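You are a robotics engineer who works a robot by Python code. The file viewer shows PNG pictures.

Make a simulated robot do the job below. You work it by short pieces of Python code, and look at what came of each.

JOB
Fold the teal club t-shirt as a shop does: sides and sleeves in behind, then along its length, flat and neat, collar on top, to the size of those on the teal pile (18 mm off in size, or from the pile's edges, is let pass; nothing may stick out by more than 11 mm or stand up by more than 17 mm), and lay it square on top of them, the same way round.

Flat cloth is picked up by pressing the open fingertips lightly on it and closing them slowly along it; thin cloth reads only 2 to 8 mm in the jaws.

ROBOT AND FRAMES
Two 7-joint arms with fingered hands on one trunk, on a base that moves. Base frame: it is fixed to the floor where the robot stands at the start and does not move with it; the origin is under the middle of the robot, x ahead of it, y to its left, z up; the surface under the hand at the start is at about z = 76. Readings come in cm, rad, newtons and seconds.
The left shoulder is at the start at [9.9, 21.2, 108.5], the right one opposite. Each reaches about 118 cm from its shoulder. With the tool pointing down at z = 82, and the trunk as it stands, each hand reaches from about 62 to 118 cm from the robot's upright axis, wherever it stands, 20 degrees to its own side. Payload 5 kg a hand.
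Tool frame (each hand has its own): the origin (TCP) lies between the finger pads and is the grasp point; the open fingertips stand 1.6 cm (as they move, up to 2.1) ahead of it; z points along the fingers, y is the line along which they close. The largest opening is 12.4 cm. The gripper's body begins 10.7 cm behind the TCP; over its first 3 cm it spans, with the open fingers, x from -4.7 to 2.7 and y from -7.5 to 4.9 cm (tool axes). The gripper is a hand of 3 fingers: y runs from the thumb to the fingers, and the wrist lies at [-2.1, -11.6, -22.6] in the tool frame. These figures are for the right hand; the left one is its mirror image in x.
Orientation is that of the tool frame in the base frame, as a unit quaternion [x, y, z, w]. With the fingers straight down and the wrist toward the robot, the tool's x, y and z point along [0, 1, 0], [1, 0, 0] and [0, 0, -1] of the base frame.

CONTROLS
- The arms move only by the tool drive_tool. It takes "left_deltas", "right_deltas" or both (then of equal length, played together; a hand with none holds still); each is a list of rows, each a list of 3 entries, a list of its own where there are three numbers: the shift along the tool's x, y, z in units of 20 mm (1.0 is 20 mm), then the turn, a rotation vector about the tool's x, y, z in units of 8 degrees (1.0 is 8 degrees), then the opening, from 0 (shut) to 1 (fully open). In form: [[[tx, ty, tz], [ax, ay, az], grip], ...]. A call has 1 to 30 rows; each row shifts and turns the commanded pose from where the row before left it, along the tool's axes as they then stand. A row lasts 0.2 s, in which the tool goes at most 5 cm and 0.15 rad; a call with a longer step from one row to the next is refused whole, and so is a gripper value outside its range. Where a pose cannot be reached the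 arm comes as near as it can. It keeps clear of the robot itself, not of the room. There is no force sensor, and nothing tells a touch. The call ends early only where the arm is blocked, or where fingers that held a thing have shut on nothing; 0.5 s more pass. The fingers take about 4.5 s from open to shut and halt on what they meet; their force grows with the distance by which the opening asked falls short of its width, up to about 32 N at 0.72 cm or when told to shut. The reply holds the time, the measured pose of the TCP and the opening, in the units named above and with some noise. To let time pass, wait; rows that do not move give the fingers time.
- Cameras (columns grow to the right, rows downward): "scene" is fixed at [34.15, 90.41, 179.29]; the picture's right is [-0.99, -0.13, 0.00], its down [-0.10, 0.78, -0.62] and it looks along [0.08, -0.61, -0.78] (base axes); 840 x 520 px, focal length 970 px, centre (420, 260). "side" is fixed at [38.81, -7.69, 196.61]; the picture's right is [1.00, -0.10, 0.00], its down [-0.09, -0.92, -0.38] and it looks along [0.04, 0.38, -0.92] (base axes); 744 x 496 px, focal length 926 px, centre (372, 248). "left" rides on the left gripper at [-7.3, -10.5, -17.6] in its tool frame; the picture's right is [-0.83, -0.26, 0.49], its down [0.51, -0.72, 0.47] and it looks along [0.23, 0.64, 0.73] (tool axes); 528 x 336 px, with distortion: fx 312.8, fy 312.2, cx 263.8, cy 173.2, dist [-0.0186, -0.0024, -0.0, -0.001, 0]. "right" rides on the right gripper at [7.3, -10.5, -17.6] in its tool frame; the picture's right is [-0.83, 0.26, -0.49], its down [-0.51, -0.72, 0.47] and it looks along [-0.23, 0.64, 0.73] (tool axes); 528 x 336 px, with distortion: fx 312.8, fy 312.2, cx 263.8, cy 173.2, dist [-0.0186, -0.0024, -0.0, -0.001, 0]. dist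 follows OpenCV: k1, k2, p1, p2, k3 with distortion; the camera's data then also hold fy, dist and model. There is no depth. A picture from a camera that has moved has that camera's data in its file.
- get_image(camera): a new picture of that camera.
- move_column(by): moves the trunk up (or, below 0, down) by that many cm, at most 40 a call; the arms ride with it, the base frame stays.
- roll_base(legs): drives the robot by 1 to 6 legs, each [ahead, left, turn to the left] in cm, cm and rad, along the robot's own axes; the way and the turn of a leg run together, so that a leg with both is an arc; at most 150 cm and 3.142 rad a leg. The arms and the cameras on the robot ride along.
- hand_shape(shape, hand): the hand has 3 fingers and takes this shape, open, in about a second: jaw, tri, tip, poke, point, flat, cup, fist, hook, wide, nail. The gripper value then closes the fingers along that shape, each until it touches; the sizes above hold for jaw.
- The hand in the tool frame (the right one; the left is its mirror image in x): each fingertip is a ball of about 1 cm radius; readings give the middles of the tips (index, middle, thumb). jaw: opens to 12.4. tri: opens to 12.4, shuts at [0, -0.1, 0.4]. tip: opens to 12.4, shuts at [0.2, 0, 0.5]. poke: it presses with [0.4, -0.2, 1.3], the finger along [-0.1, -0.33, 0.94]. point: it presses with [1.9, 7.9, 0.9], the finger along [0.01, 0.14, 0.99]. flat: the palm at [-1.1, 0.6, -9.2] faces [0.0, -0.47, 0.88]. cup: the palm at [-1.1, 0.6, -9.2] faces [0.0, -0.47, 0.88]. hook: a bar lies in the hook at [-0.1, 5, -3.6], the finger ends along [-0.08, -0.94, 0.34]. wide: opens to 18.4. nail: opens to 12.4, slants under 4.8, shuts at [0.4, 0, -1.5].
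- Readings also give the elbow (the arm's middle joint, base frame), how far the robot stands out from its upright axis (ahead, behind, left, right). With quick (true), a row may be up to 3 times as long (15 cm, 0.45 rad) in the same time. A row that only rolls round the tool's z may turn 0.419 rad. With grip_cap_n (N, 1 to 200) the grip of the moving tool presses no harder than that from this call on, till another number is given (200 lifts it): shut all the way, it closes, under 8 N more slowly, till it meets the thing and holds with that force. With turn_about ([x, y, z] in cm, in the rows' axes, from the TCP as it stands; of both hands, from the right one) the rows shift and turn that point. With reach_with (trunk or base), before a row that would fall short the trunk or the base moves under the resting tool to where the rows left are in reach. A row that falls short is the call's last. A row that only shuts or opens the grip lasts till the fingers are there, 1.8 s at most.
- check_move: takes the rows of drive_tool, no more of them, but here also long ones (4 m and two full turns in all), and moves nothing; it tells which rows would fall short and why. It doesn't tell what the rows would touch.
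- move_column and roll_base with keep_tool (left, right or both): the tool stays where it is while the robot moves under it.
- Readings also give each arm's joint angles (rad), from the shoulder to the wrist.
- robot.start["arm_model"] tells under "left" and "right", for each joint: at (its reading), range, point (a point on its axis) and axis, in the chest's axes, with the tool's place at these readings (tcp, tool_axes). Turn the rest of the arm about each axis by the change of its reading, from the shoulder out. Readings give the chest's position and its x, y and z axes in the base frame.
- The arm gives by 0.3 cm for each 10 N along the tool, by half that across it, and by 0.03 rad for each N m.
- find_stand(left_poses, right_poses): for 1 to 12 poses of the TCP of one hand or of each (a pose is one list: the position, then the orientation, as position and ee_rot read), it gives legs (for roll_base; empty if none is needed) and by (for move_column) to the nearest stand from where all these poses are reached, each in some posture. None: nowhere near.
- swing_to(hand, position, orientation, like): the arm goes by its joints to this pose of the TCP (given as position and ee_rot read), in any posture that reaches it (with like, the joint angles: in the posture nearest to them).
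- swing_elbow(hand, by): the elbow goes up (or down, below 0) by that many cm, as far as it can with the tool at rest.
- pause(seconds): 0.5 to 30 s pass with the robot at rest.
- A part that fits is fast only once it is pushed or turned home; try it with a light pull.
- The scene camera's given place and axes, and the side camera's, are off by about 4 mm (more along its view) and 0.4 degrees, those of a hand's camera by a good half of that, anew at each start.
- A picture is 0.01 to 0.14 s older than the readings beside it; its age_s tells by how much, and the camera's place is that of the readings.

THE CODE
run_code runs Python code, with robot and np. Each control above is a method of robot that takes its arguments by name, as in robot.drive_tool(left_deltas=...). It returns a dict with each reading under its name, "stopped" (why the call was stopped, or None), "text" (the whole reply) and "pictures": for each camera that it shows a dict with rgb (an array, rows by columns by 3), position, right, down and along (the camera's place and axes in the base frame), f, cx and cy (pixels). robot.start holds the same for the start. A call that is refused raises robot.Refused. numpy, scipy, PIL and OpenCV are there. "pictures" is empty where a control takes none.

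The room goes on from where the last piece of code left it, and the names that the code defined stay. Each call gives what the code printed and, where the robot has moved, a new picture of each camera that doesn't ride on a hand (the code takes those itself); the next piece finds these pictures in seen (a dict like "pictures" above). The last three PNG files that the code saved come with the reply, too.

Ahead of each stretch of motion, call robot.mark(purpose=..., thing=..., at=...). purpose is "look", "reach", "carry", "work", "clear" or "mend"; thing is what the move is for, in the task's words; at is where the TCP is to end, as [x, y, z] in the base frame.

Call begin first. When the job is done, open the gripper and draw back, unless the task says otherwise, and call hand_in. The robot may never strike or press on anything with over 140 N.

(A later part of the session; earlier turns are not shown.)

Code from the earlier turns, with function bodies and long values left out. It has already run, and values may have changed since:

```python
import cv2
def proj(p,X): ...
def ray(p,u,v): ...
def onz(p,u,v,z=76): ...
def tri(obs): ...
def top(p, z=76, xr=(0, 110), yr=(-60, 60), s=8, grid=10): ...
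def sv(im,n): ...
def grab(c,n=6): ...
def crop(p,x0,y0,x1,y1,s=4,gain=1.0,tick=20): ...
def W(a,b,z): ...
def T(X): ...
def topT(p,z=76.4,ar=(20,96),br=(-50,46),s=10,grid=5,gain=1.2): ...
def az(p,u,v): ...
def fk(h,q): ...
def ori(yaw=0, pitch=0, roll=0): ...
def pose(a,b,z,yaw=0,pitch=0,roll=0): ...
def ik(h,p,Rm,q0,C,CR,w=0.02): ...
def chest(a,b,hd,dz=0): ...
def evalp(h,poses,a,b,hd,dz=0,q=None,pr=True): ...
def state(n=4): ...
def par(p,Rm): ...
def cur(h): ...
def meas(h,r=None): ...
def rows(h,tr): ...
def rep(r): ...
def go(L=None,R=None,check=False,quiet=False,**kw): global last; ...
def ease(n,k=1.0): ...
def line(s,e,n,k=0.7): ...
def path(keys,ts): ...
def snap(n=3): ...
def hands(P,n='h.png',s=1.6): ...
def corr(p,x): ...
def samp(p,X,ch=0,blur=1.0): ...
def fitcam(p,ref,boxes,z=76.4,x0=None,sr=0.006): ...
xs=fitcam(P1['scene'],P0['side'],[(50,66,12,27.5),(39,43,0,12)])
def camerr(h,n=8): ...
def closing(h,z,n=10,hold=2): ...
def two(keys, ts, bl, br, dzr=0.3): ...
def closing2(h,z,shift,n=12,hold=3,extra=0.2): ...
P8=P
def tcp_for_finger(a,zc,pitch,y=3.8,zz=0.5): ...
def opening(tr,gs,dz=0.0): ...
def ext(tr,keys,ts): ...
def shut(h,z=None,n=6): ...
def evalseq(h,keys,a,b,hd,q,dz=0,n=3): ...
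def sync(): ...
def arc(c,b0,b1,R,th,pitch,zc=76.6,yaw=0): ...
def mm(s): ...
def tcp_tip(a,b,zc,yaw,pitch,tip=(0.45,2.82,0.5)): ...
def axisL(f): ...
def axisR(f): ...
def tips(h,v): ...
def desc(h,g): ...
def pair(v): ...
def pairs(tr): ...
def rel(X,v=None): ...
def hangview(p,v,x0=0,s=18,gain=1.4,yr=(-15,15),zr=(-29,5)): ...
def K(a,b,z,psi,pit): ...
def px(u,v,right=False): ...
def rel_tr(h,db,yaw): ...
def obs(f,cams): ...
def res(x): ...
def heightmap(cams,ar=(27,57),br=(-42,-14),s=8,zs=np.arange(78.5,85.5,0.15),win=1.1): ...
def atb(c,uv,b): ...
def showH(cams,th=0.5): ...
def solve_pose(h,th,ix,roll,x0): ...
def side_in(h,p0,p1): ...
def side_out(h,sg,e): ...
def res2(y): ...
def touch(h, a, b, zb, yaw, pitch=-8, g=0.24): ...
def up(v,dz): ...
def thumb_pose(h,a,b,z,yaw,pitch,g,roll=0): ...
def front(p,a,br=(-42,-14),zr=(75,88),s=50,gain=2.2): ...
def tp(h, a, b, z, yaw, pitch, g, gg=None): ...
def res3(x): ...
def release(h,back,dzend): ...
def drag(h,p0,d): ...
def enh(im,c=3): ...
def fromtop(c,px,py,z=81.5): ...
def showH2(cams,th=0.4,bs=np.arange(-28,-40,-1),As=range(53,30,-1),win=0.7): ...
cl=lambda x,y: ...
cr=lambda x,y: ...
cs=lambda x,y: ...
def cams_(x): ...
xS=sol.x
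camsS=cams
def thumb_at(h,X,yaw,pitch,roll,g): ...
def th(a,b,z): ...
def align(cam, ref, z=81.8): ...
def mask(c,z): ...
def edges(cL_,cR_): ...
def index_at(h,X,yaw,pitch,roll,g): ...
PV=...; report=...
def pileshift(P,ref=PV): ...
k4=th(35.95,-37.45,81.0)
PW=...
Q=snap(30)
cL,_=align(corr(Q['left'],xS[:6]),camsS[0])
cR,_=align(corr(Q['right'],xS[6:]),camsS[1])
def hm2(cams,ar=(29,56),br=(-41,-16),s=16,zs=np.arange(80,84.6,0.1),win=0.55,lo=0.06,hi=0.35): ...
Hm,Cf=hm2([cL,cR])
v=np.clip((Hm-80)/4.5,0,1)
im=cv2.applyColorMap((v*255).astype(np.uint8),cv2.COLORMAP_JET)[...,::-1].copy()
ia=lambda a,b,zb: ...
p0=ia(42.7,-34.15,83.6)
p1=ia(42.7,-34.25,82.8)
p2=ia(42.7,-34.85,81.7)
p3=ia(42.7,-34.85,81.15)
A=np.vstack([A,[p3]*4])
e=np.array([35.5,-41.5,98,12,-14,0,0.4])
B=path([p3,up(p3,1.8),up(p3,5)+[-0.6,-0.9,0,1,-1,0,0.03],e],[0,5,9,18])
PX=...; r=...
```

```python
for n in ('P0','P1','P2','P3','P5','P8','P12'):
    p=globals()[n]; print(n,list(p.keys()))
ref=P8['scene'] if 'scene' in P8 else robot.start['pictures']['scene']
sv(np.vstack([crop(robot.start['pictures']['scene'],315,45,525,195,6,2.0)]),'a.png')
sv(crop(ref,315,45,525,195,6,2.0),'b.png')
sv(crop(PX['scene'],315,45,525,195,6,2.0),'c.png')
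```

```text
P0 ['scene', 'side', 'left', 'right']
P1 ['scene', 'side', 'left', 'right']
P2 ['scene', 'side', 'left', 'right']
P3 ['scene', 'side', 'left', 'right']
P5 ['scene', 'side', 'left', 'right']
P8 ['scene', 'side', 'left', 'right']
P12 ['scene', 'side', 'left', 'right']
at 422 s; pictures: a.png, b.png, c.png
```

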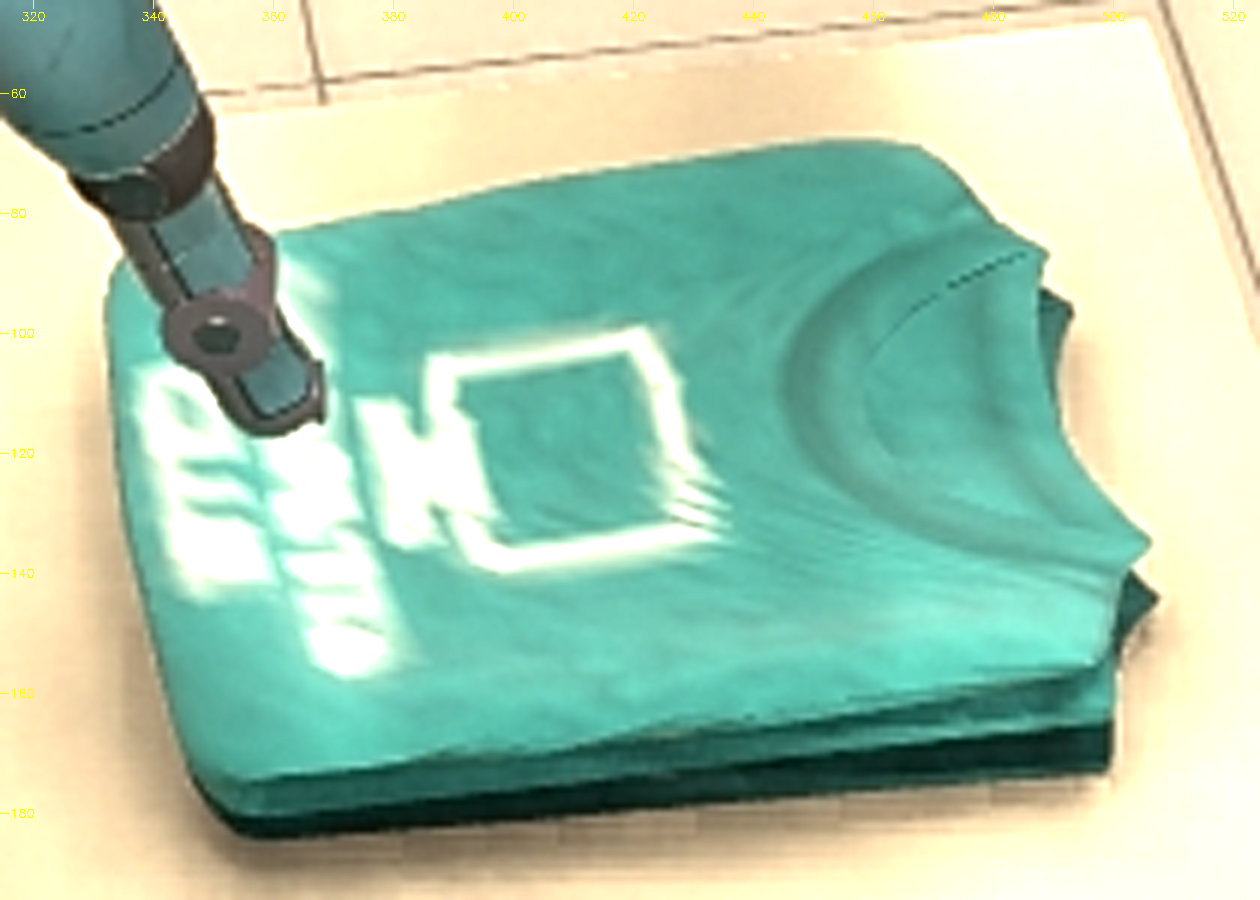

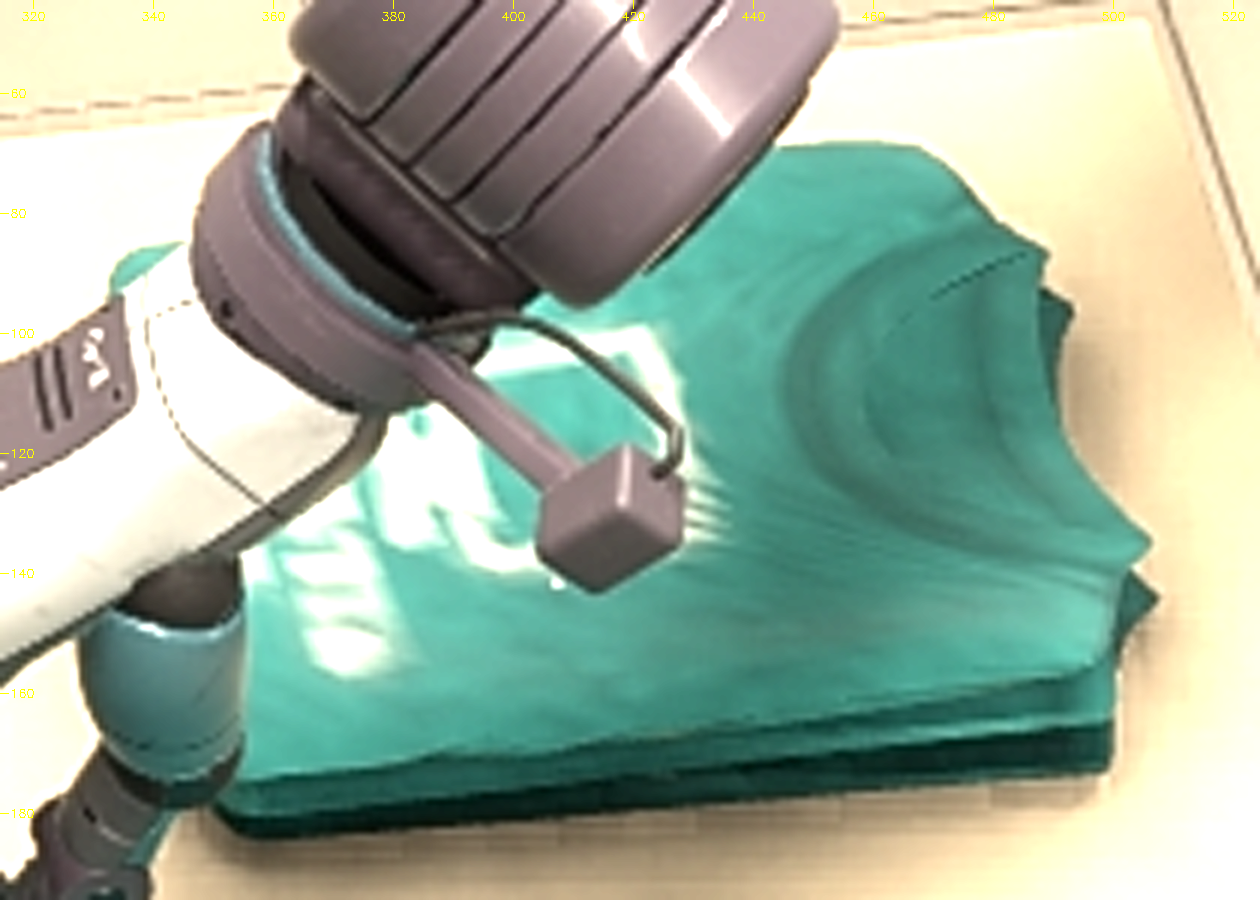

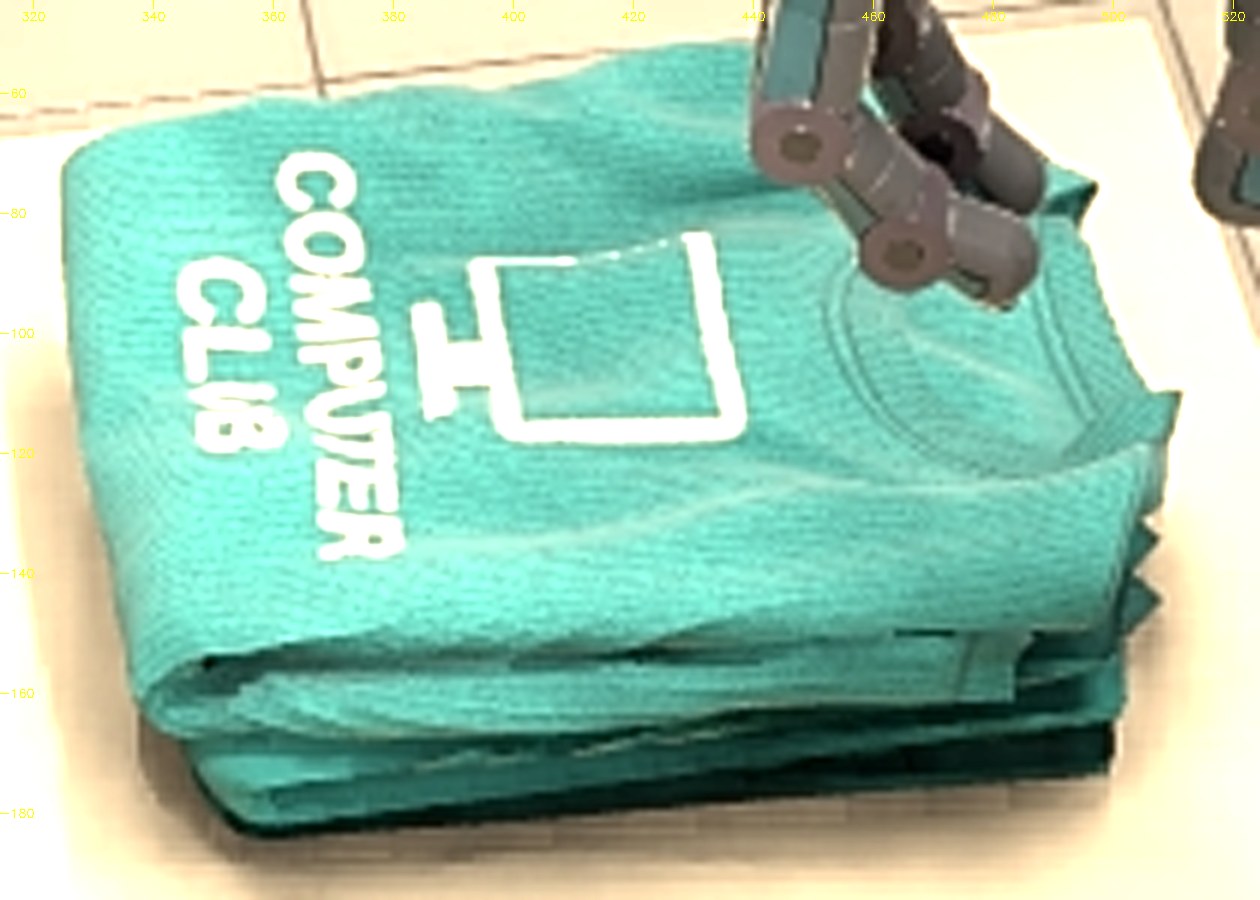

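```python
def sil(p,rows_,x0=315,x1=360):
    g=p['rgb'].astype(float); t=(g[...,1]+g[...,2])/2/(g[...,0]+4); out=[]
    for v in rows_:
        row=t[v,x0:x1]; i=np.argmax(row>1.25); out.append((x0+i-1+(1.25-row[i-1])/(row[i]-row[i-1]),v))
    return out
S=corr(PX['scene'],xs)
print('pile far',[T(onz(S,u,v,78.7)).round(2)[:2].tolist() for u,v in sil(robot.start['pictures']['scene'],range(95,170,10))])
for z in (78.3,79.2): print('pile tips',z,[T(onz(S,u,v,z)).round(2)[:2].tolist() for u,v in((489,87),(506.3,134.8))])
print('mine far',[T(onz(S,u,v,80.9)).round(2)[:2].tolist() for u,v in sil(PX['scene'],range(75,165,10))])
print('mine tips',T(onz(S,497.3,75.5,80.6)).round(2),T(onz(S,511.3,110,82.25)).round(2))
print('pile right',[T(onz(S,u,v,79.3)).round(2)[:2].tolist() for u,v in((362,83),(380,80),(400,75.5),(420,72.5),(440,69.5),(455,67.7),(467,68.7))])
print('pile left top',[T(onz(S,u,v,78.9)).round(2)[:2].tolist() for u,v in((356,174.5),(400,169.5),(440,163),(470,158),(496,155))])
print('pile left low',[T(onz(S,u,v,78.0)).round(2)[:2].tolist() for u,v in((356,180),(400,176.5),(440,171.5),(470,167.5),(499,164.5))])
```

```text
pile far [[53.89, -35.13], [54.05, -32.91], [54.14, -30.72], [54.24, -28.56], [54.25, -26.44], [54.11, -24.33], [53.97, -22.25], [53.83, -20.21]]
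pile tips 78.3 [[29.86, -33.57], [29.44, -22.92]]
pile tips 79.2 [[30.11, -32.59], [29.7, -22.04]]
mine far [[54.63, -37.33], [54.82, -35.07], [54.95, -32.85], [55.03, -30.67], [55.1, -28.52], [55.02, -26.39], [54.69, -24.25], [54.71, -22.21], [54.78, -20.21]]
mine tips [ 28.73 -33.42  80.6 ] [ 28.76 -23.92  82.25]
pile right [[49.24, -36.46], [46.42, -36.7], [43.22, -37.24], [40.05, -37.43], [36.87, -37.63], [34.48, -37.68], [32.68, -37.15]]
pile left top [[52.41, -17.91], [46.09, -17.88], [40.23, -18.24], [35.79, -18.53], [31.96, -18.53]]
pile left low [[52.48, -17.69], [46.18, -17.37], [40.36, -17.43], [35.95, -17.52], [31.69, -17.44]]
at 422 s; pictures: none, as the robot has not moved
```

```python
L0=touch('left',50.3,-22.6,81.4+0.25,-20); R0=touch('right',50.3,-34.2,81.35+0.25,21)
def drag2(h,p0,d):
    m=up(p0,4.0); m[0]-=0.5
    return np.vstack([path([cur(h),m,p0],[0,11,17]),line(p0,p0+np.r_[d,0,0,0,0],7)])
L=drag2('left',L0,[1.15,0,0]); R=drag2('right',R0,[1.15,0,0])
def shiftpx(P,ref,box):
    x0,y0,x1,y1=box; f=lambda p:np.log(p['scene']['rgb'][y0:y1,x0:x1].astype(np.float32).mean(2)+10)
    (dx,dy),rsp=cv2.phaseCorrelate(f(ref),f(P),cv2.createHanningWindow((x1-x0,y1-y0),cv2.CV_32F)); return round(dx/6.55,2),round(dy/4.3,2),round(rsp,2)
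r=go(L,R,check=True)
if 'every row is in reach' in r['text']:
    robot.mark(purpose='mend',thing="teal club t-shirt, bring it to the pile's length",at=list(W(*R[-1,:3])))
    r=go(L,R)
    PY0=snap(6); print('pile',pileshift(PY0),'monitor',shiftpx(PY0,PX,(416,80,446,124)),'hem',shiftpx(PY0,PX,(462,148,494,168)))
    hands(PY0)
    sv(np.vstack([crop(PX['scene'],315,35,525,195,4,1.7),crop(PY0['scene'],315,35,525,195,4,1.7)]),'s.png')
```

```text
every row is in reach
left fingertips at the last pose, as now bent (base frame): [[54.4, -7.8, 82.7], [54.6, -5.3, 82.7], [49.5, -6.6, 83.6]]
right fingertips at the last pose, as now bent (base frame): [[58.6, -17.3, 82.8], [60.1, -19.3, 82.8], [53.7, -22.2, 84.0]]
t 428.2 stopped None
left cmd [ 48.01 -21.39  83.45 -20.    -8.     0.     0.24] 
   meas [ 48.04 -21.41  83.52 -19.77  -7.96   0.27] w 3.11 tips [[-0.9, 2.44, 0.48], [1.55, 2.37, 0.43], [0.06, -2.59, 0.29]] 
   q [1.501, -0.045, -1.539, 1.356, 0.738, -1.21, 0.932] elb [ 22.  23. 111.]
right cmd [ 48.42 -35.31  83.7   21.    -8.     0.     0.24] 
   meas [ 48.33 -35.5   83.73  20.82  -7.8   -0.26] w 3.19 tips [[0.87, 2.49, 0.37], [-1.65, 2.57, 0.53], [0.0, -2.51, 0.34]] 
   q [0.991, 1.33, -0.979, 1.827, 1.08, -0.831, 0.417] elb [  6. -64. 120.]
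pile [-0.7   0.18] monitor (-0.07, 0.23, 1.04) hem (-0.0, -0.02, 0.92)
at 428 s; pictures: scene, side, h.png, s.png
```

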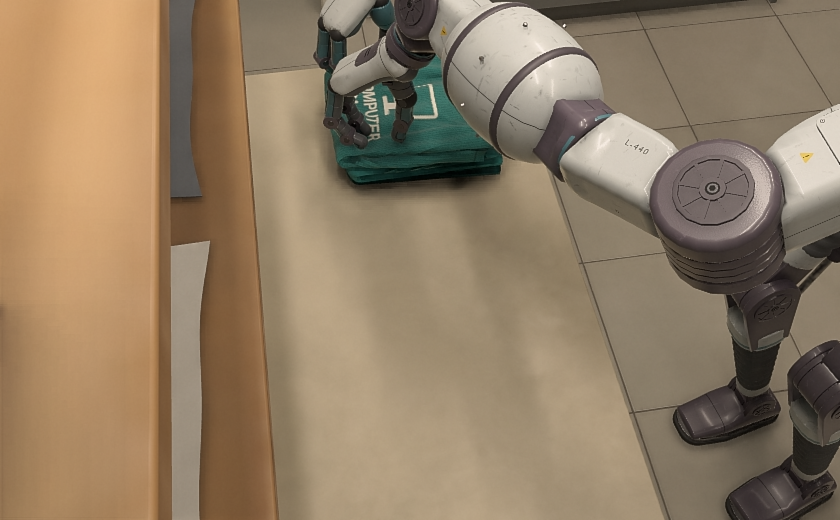

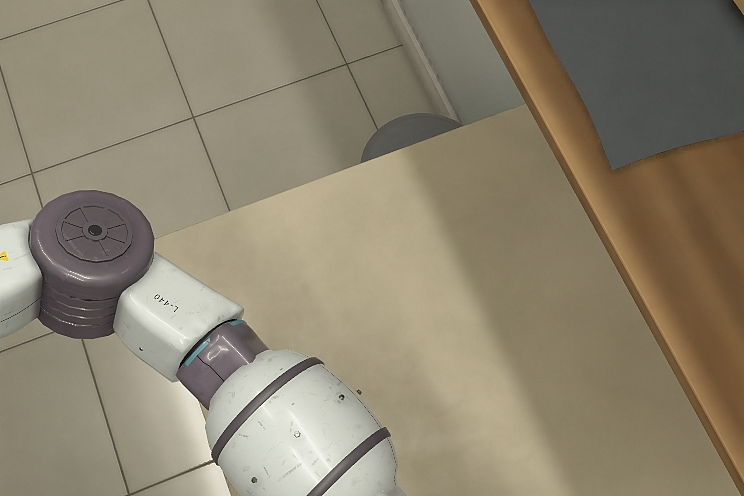

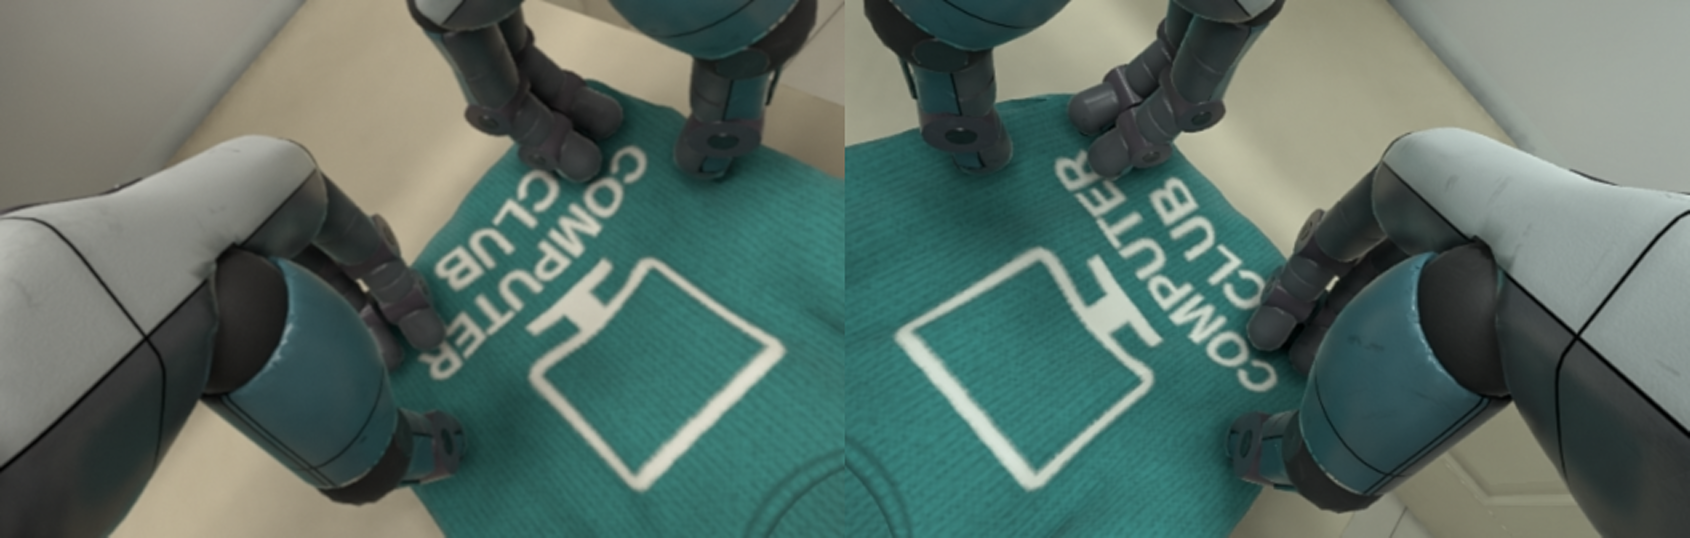

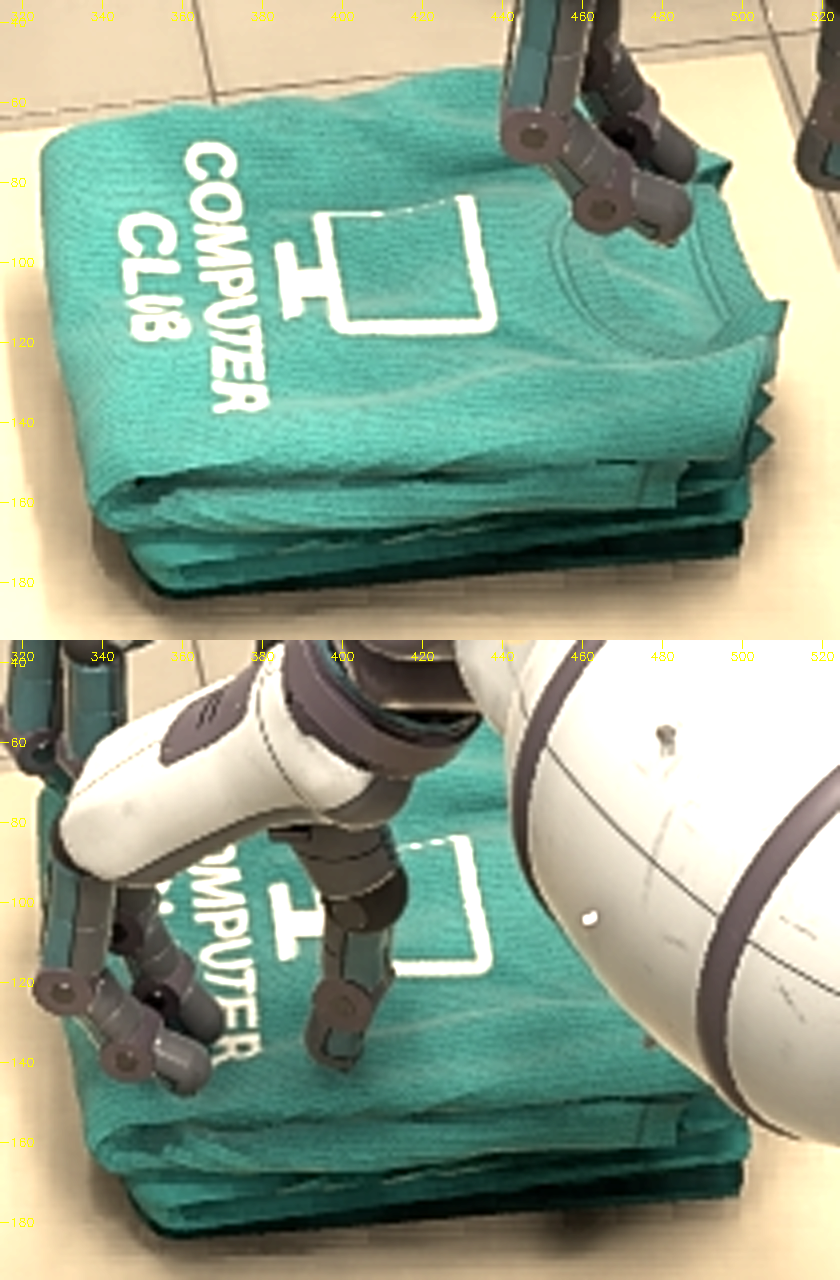

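```python
def mon_edge(P):
    g=P['scene']['rgb'].astype(float)[...,0]; out=[]
    for v in (90,100,110):
        row=g[v,422:443]; w=np.clip(row-np.median(row)-15,0,None); out.append(422+(w*np.arange(len(row))).sum()/w.sum())
    return np.array(out)
print(((mon_edge(PX)-mon_edge(PY0))/6.55).round(2))
d=np.array([0.8,0,-0.15,0,0,0,0])
L=line(cur('left'),cur('left')+d,6); R=line(cur('right'),cur('right')+d,6)
r=go(L,R,check=True)
if 'every row is in reach' in r['text']:
    r=go(L,R,quiet=True)
    PY1=snap(6); print('monitor cm',((mon_edge(PX)-mon_edge(PY1))/6.55).round(2),'hem',shiftpx(PY1,PX,(462,152,490,168)))
    hands(PY1)
    sv(np.vstack([crop(PY0['scene'],315,35,525,195,4,1.7),crop(PY1['scene'],315,35,525,195,4,1.7)]),'s.png')
```

```text
[0.17 0.15 0.17]
every row is in reach
left fingertips at the last pose, as now bent (base frame): [[55.2, -7.5, 82.6], [55.3, -5.1, 82.6], [50.3, -6.3, 83.5]]
right fingertips at the last pose, as now bent (base frame): [[58.7, -17.6, 82.9], [60.2, -19.6, 82.8], [55.3, -21.3, 83.7]]
monitor cm [0.63 0.62 0.67] hem (-0.05, -0.09, 0.9)
at 430 s; pictures: scene, side, h.png, s.png
```

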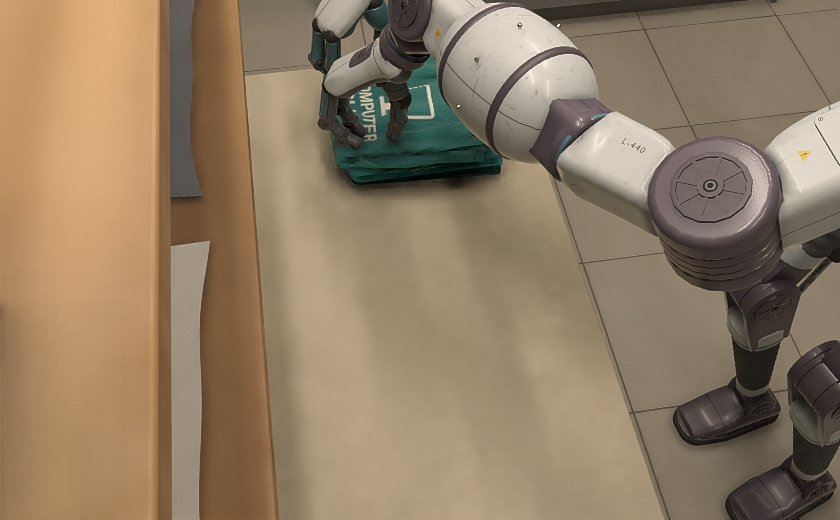

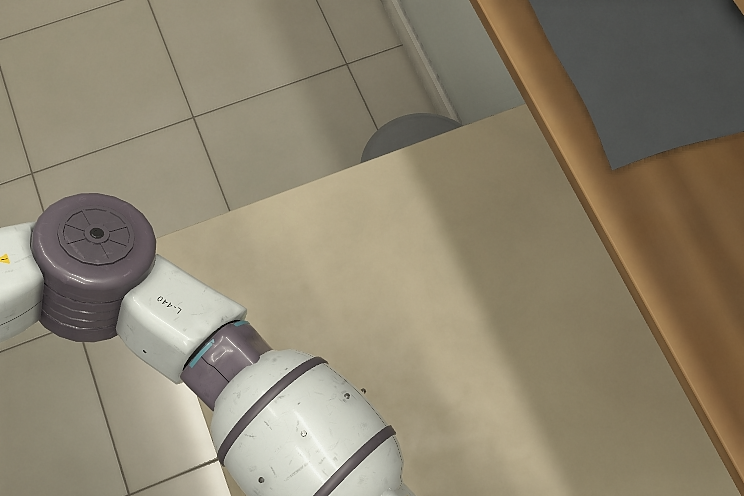

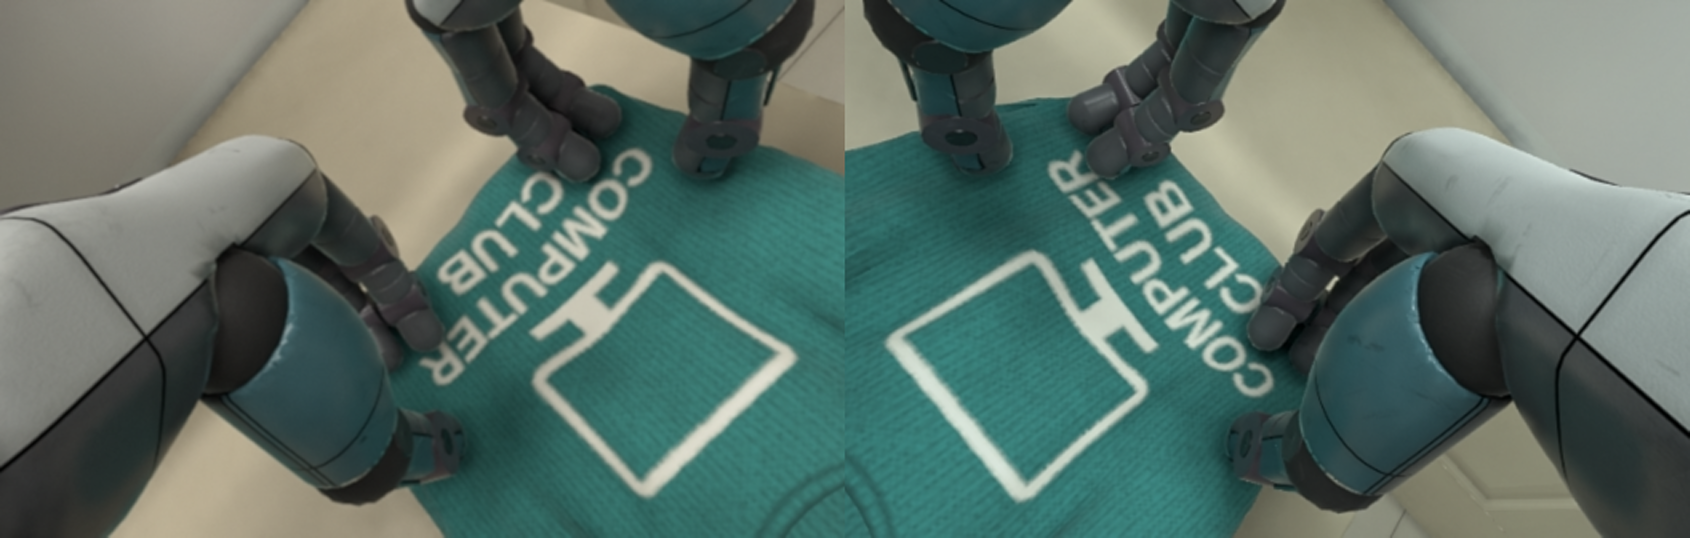

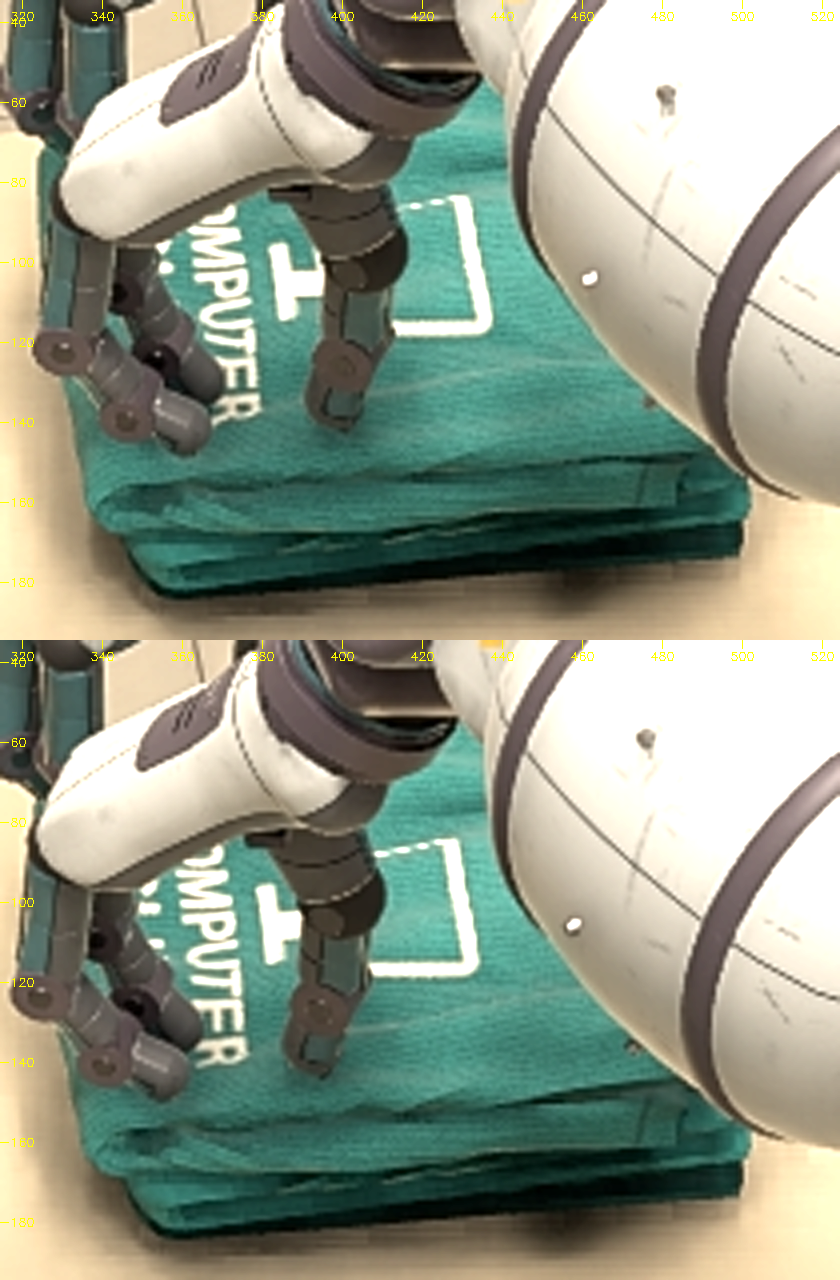

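```python
d=np.array([0.25,0,0,0,0,0,0])
sl=cur('left')+d; sr=cur('right')+d
L0_=line(cur('left'),sl,3); R0_=line(cur('right'),sr,3)
L=path([sl,up(sl,1.5),up(sl,5)+[-1,0.5,0,0,0,0,0.02],[33.5,-14,98,-14,-12,0,0.45]],[0,4,8,20])
R=path([sr,up(sr,1.5),up(sr,5)+[-1,-0.5,0,0,0,0,0.02],[35.5,-41.5,98,12,-14,0,0.45]],[0,4,8,20])
r=go(np.vstack([L0_,L]),np.vstack([R0_,R]),check=True)
if 'every row is in reach' in r['text']:
    r=go(L0_,R0_,quiet=True)
    robot.mark(purpose='clear',thing='teal club t-shirt on the pile',at=list(W(*R[-1,:3])))
    r=go(L,R,quiet=True)
    PY=snap(24); print('pile px',pileshift(PY),'monitor',((mon_edge(PX)-mon_edge(PY))/6.55).round(2))
    S=corr(PY['scene'],xs)
    print('mine far',[T(onz(S,u,v,80.9)).round(2)[:2].tolist() for u,v in sil(PY['scene'],range(75,165,10))])
    sv(crop(PY['scene'],315,45,525,195,6,2.0),'c.png')
    cL=corr(PY['left'],xS[:6]); cR=corr(PY['right'],xS[6:])
    sv(np.hstack([topT(c,81.5,(24,58),(-43,-14),24,5,1.4) for c in (cL,cR)]),'t.png')
    sv(np.hstack([crop(PY['left'],245,15,520,285,3,1.5),crop(PY['right'],5,15,280,285,3,1.5)]),'h.png')
```

```text
every row is in reach
left fingertips at the last pose, as now bent (base frame): [[38.4, -4.6, 97.1], [38.3, -2.3, 97.1], [33.5, -4.0, 98.3]]
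right fingertips at the last pose, as now bent (base frame): [[47.5, -27.7, 97.0], [48.7, -29.9, 97.0], [43.7, -30.8, 98.3]]
pile px [-0.14  0.05] monitor [0.66 0.66 0.65]
mine far [[54.79, -37.35], [55.1, -35.12], [55.36, -32.92], [55.44, -30.73], [55.44, -28.57], [55.34, -26.44], [55.04, -24.31], [54.98, -22.25], [55.01, -20.25]]
at 436 s; pictures: scene, side, c.png, t.png, h.png
```

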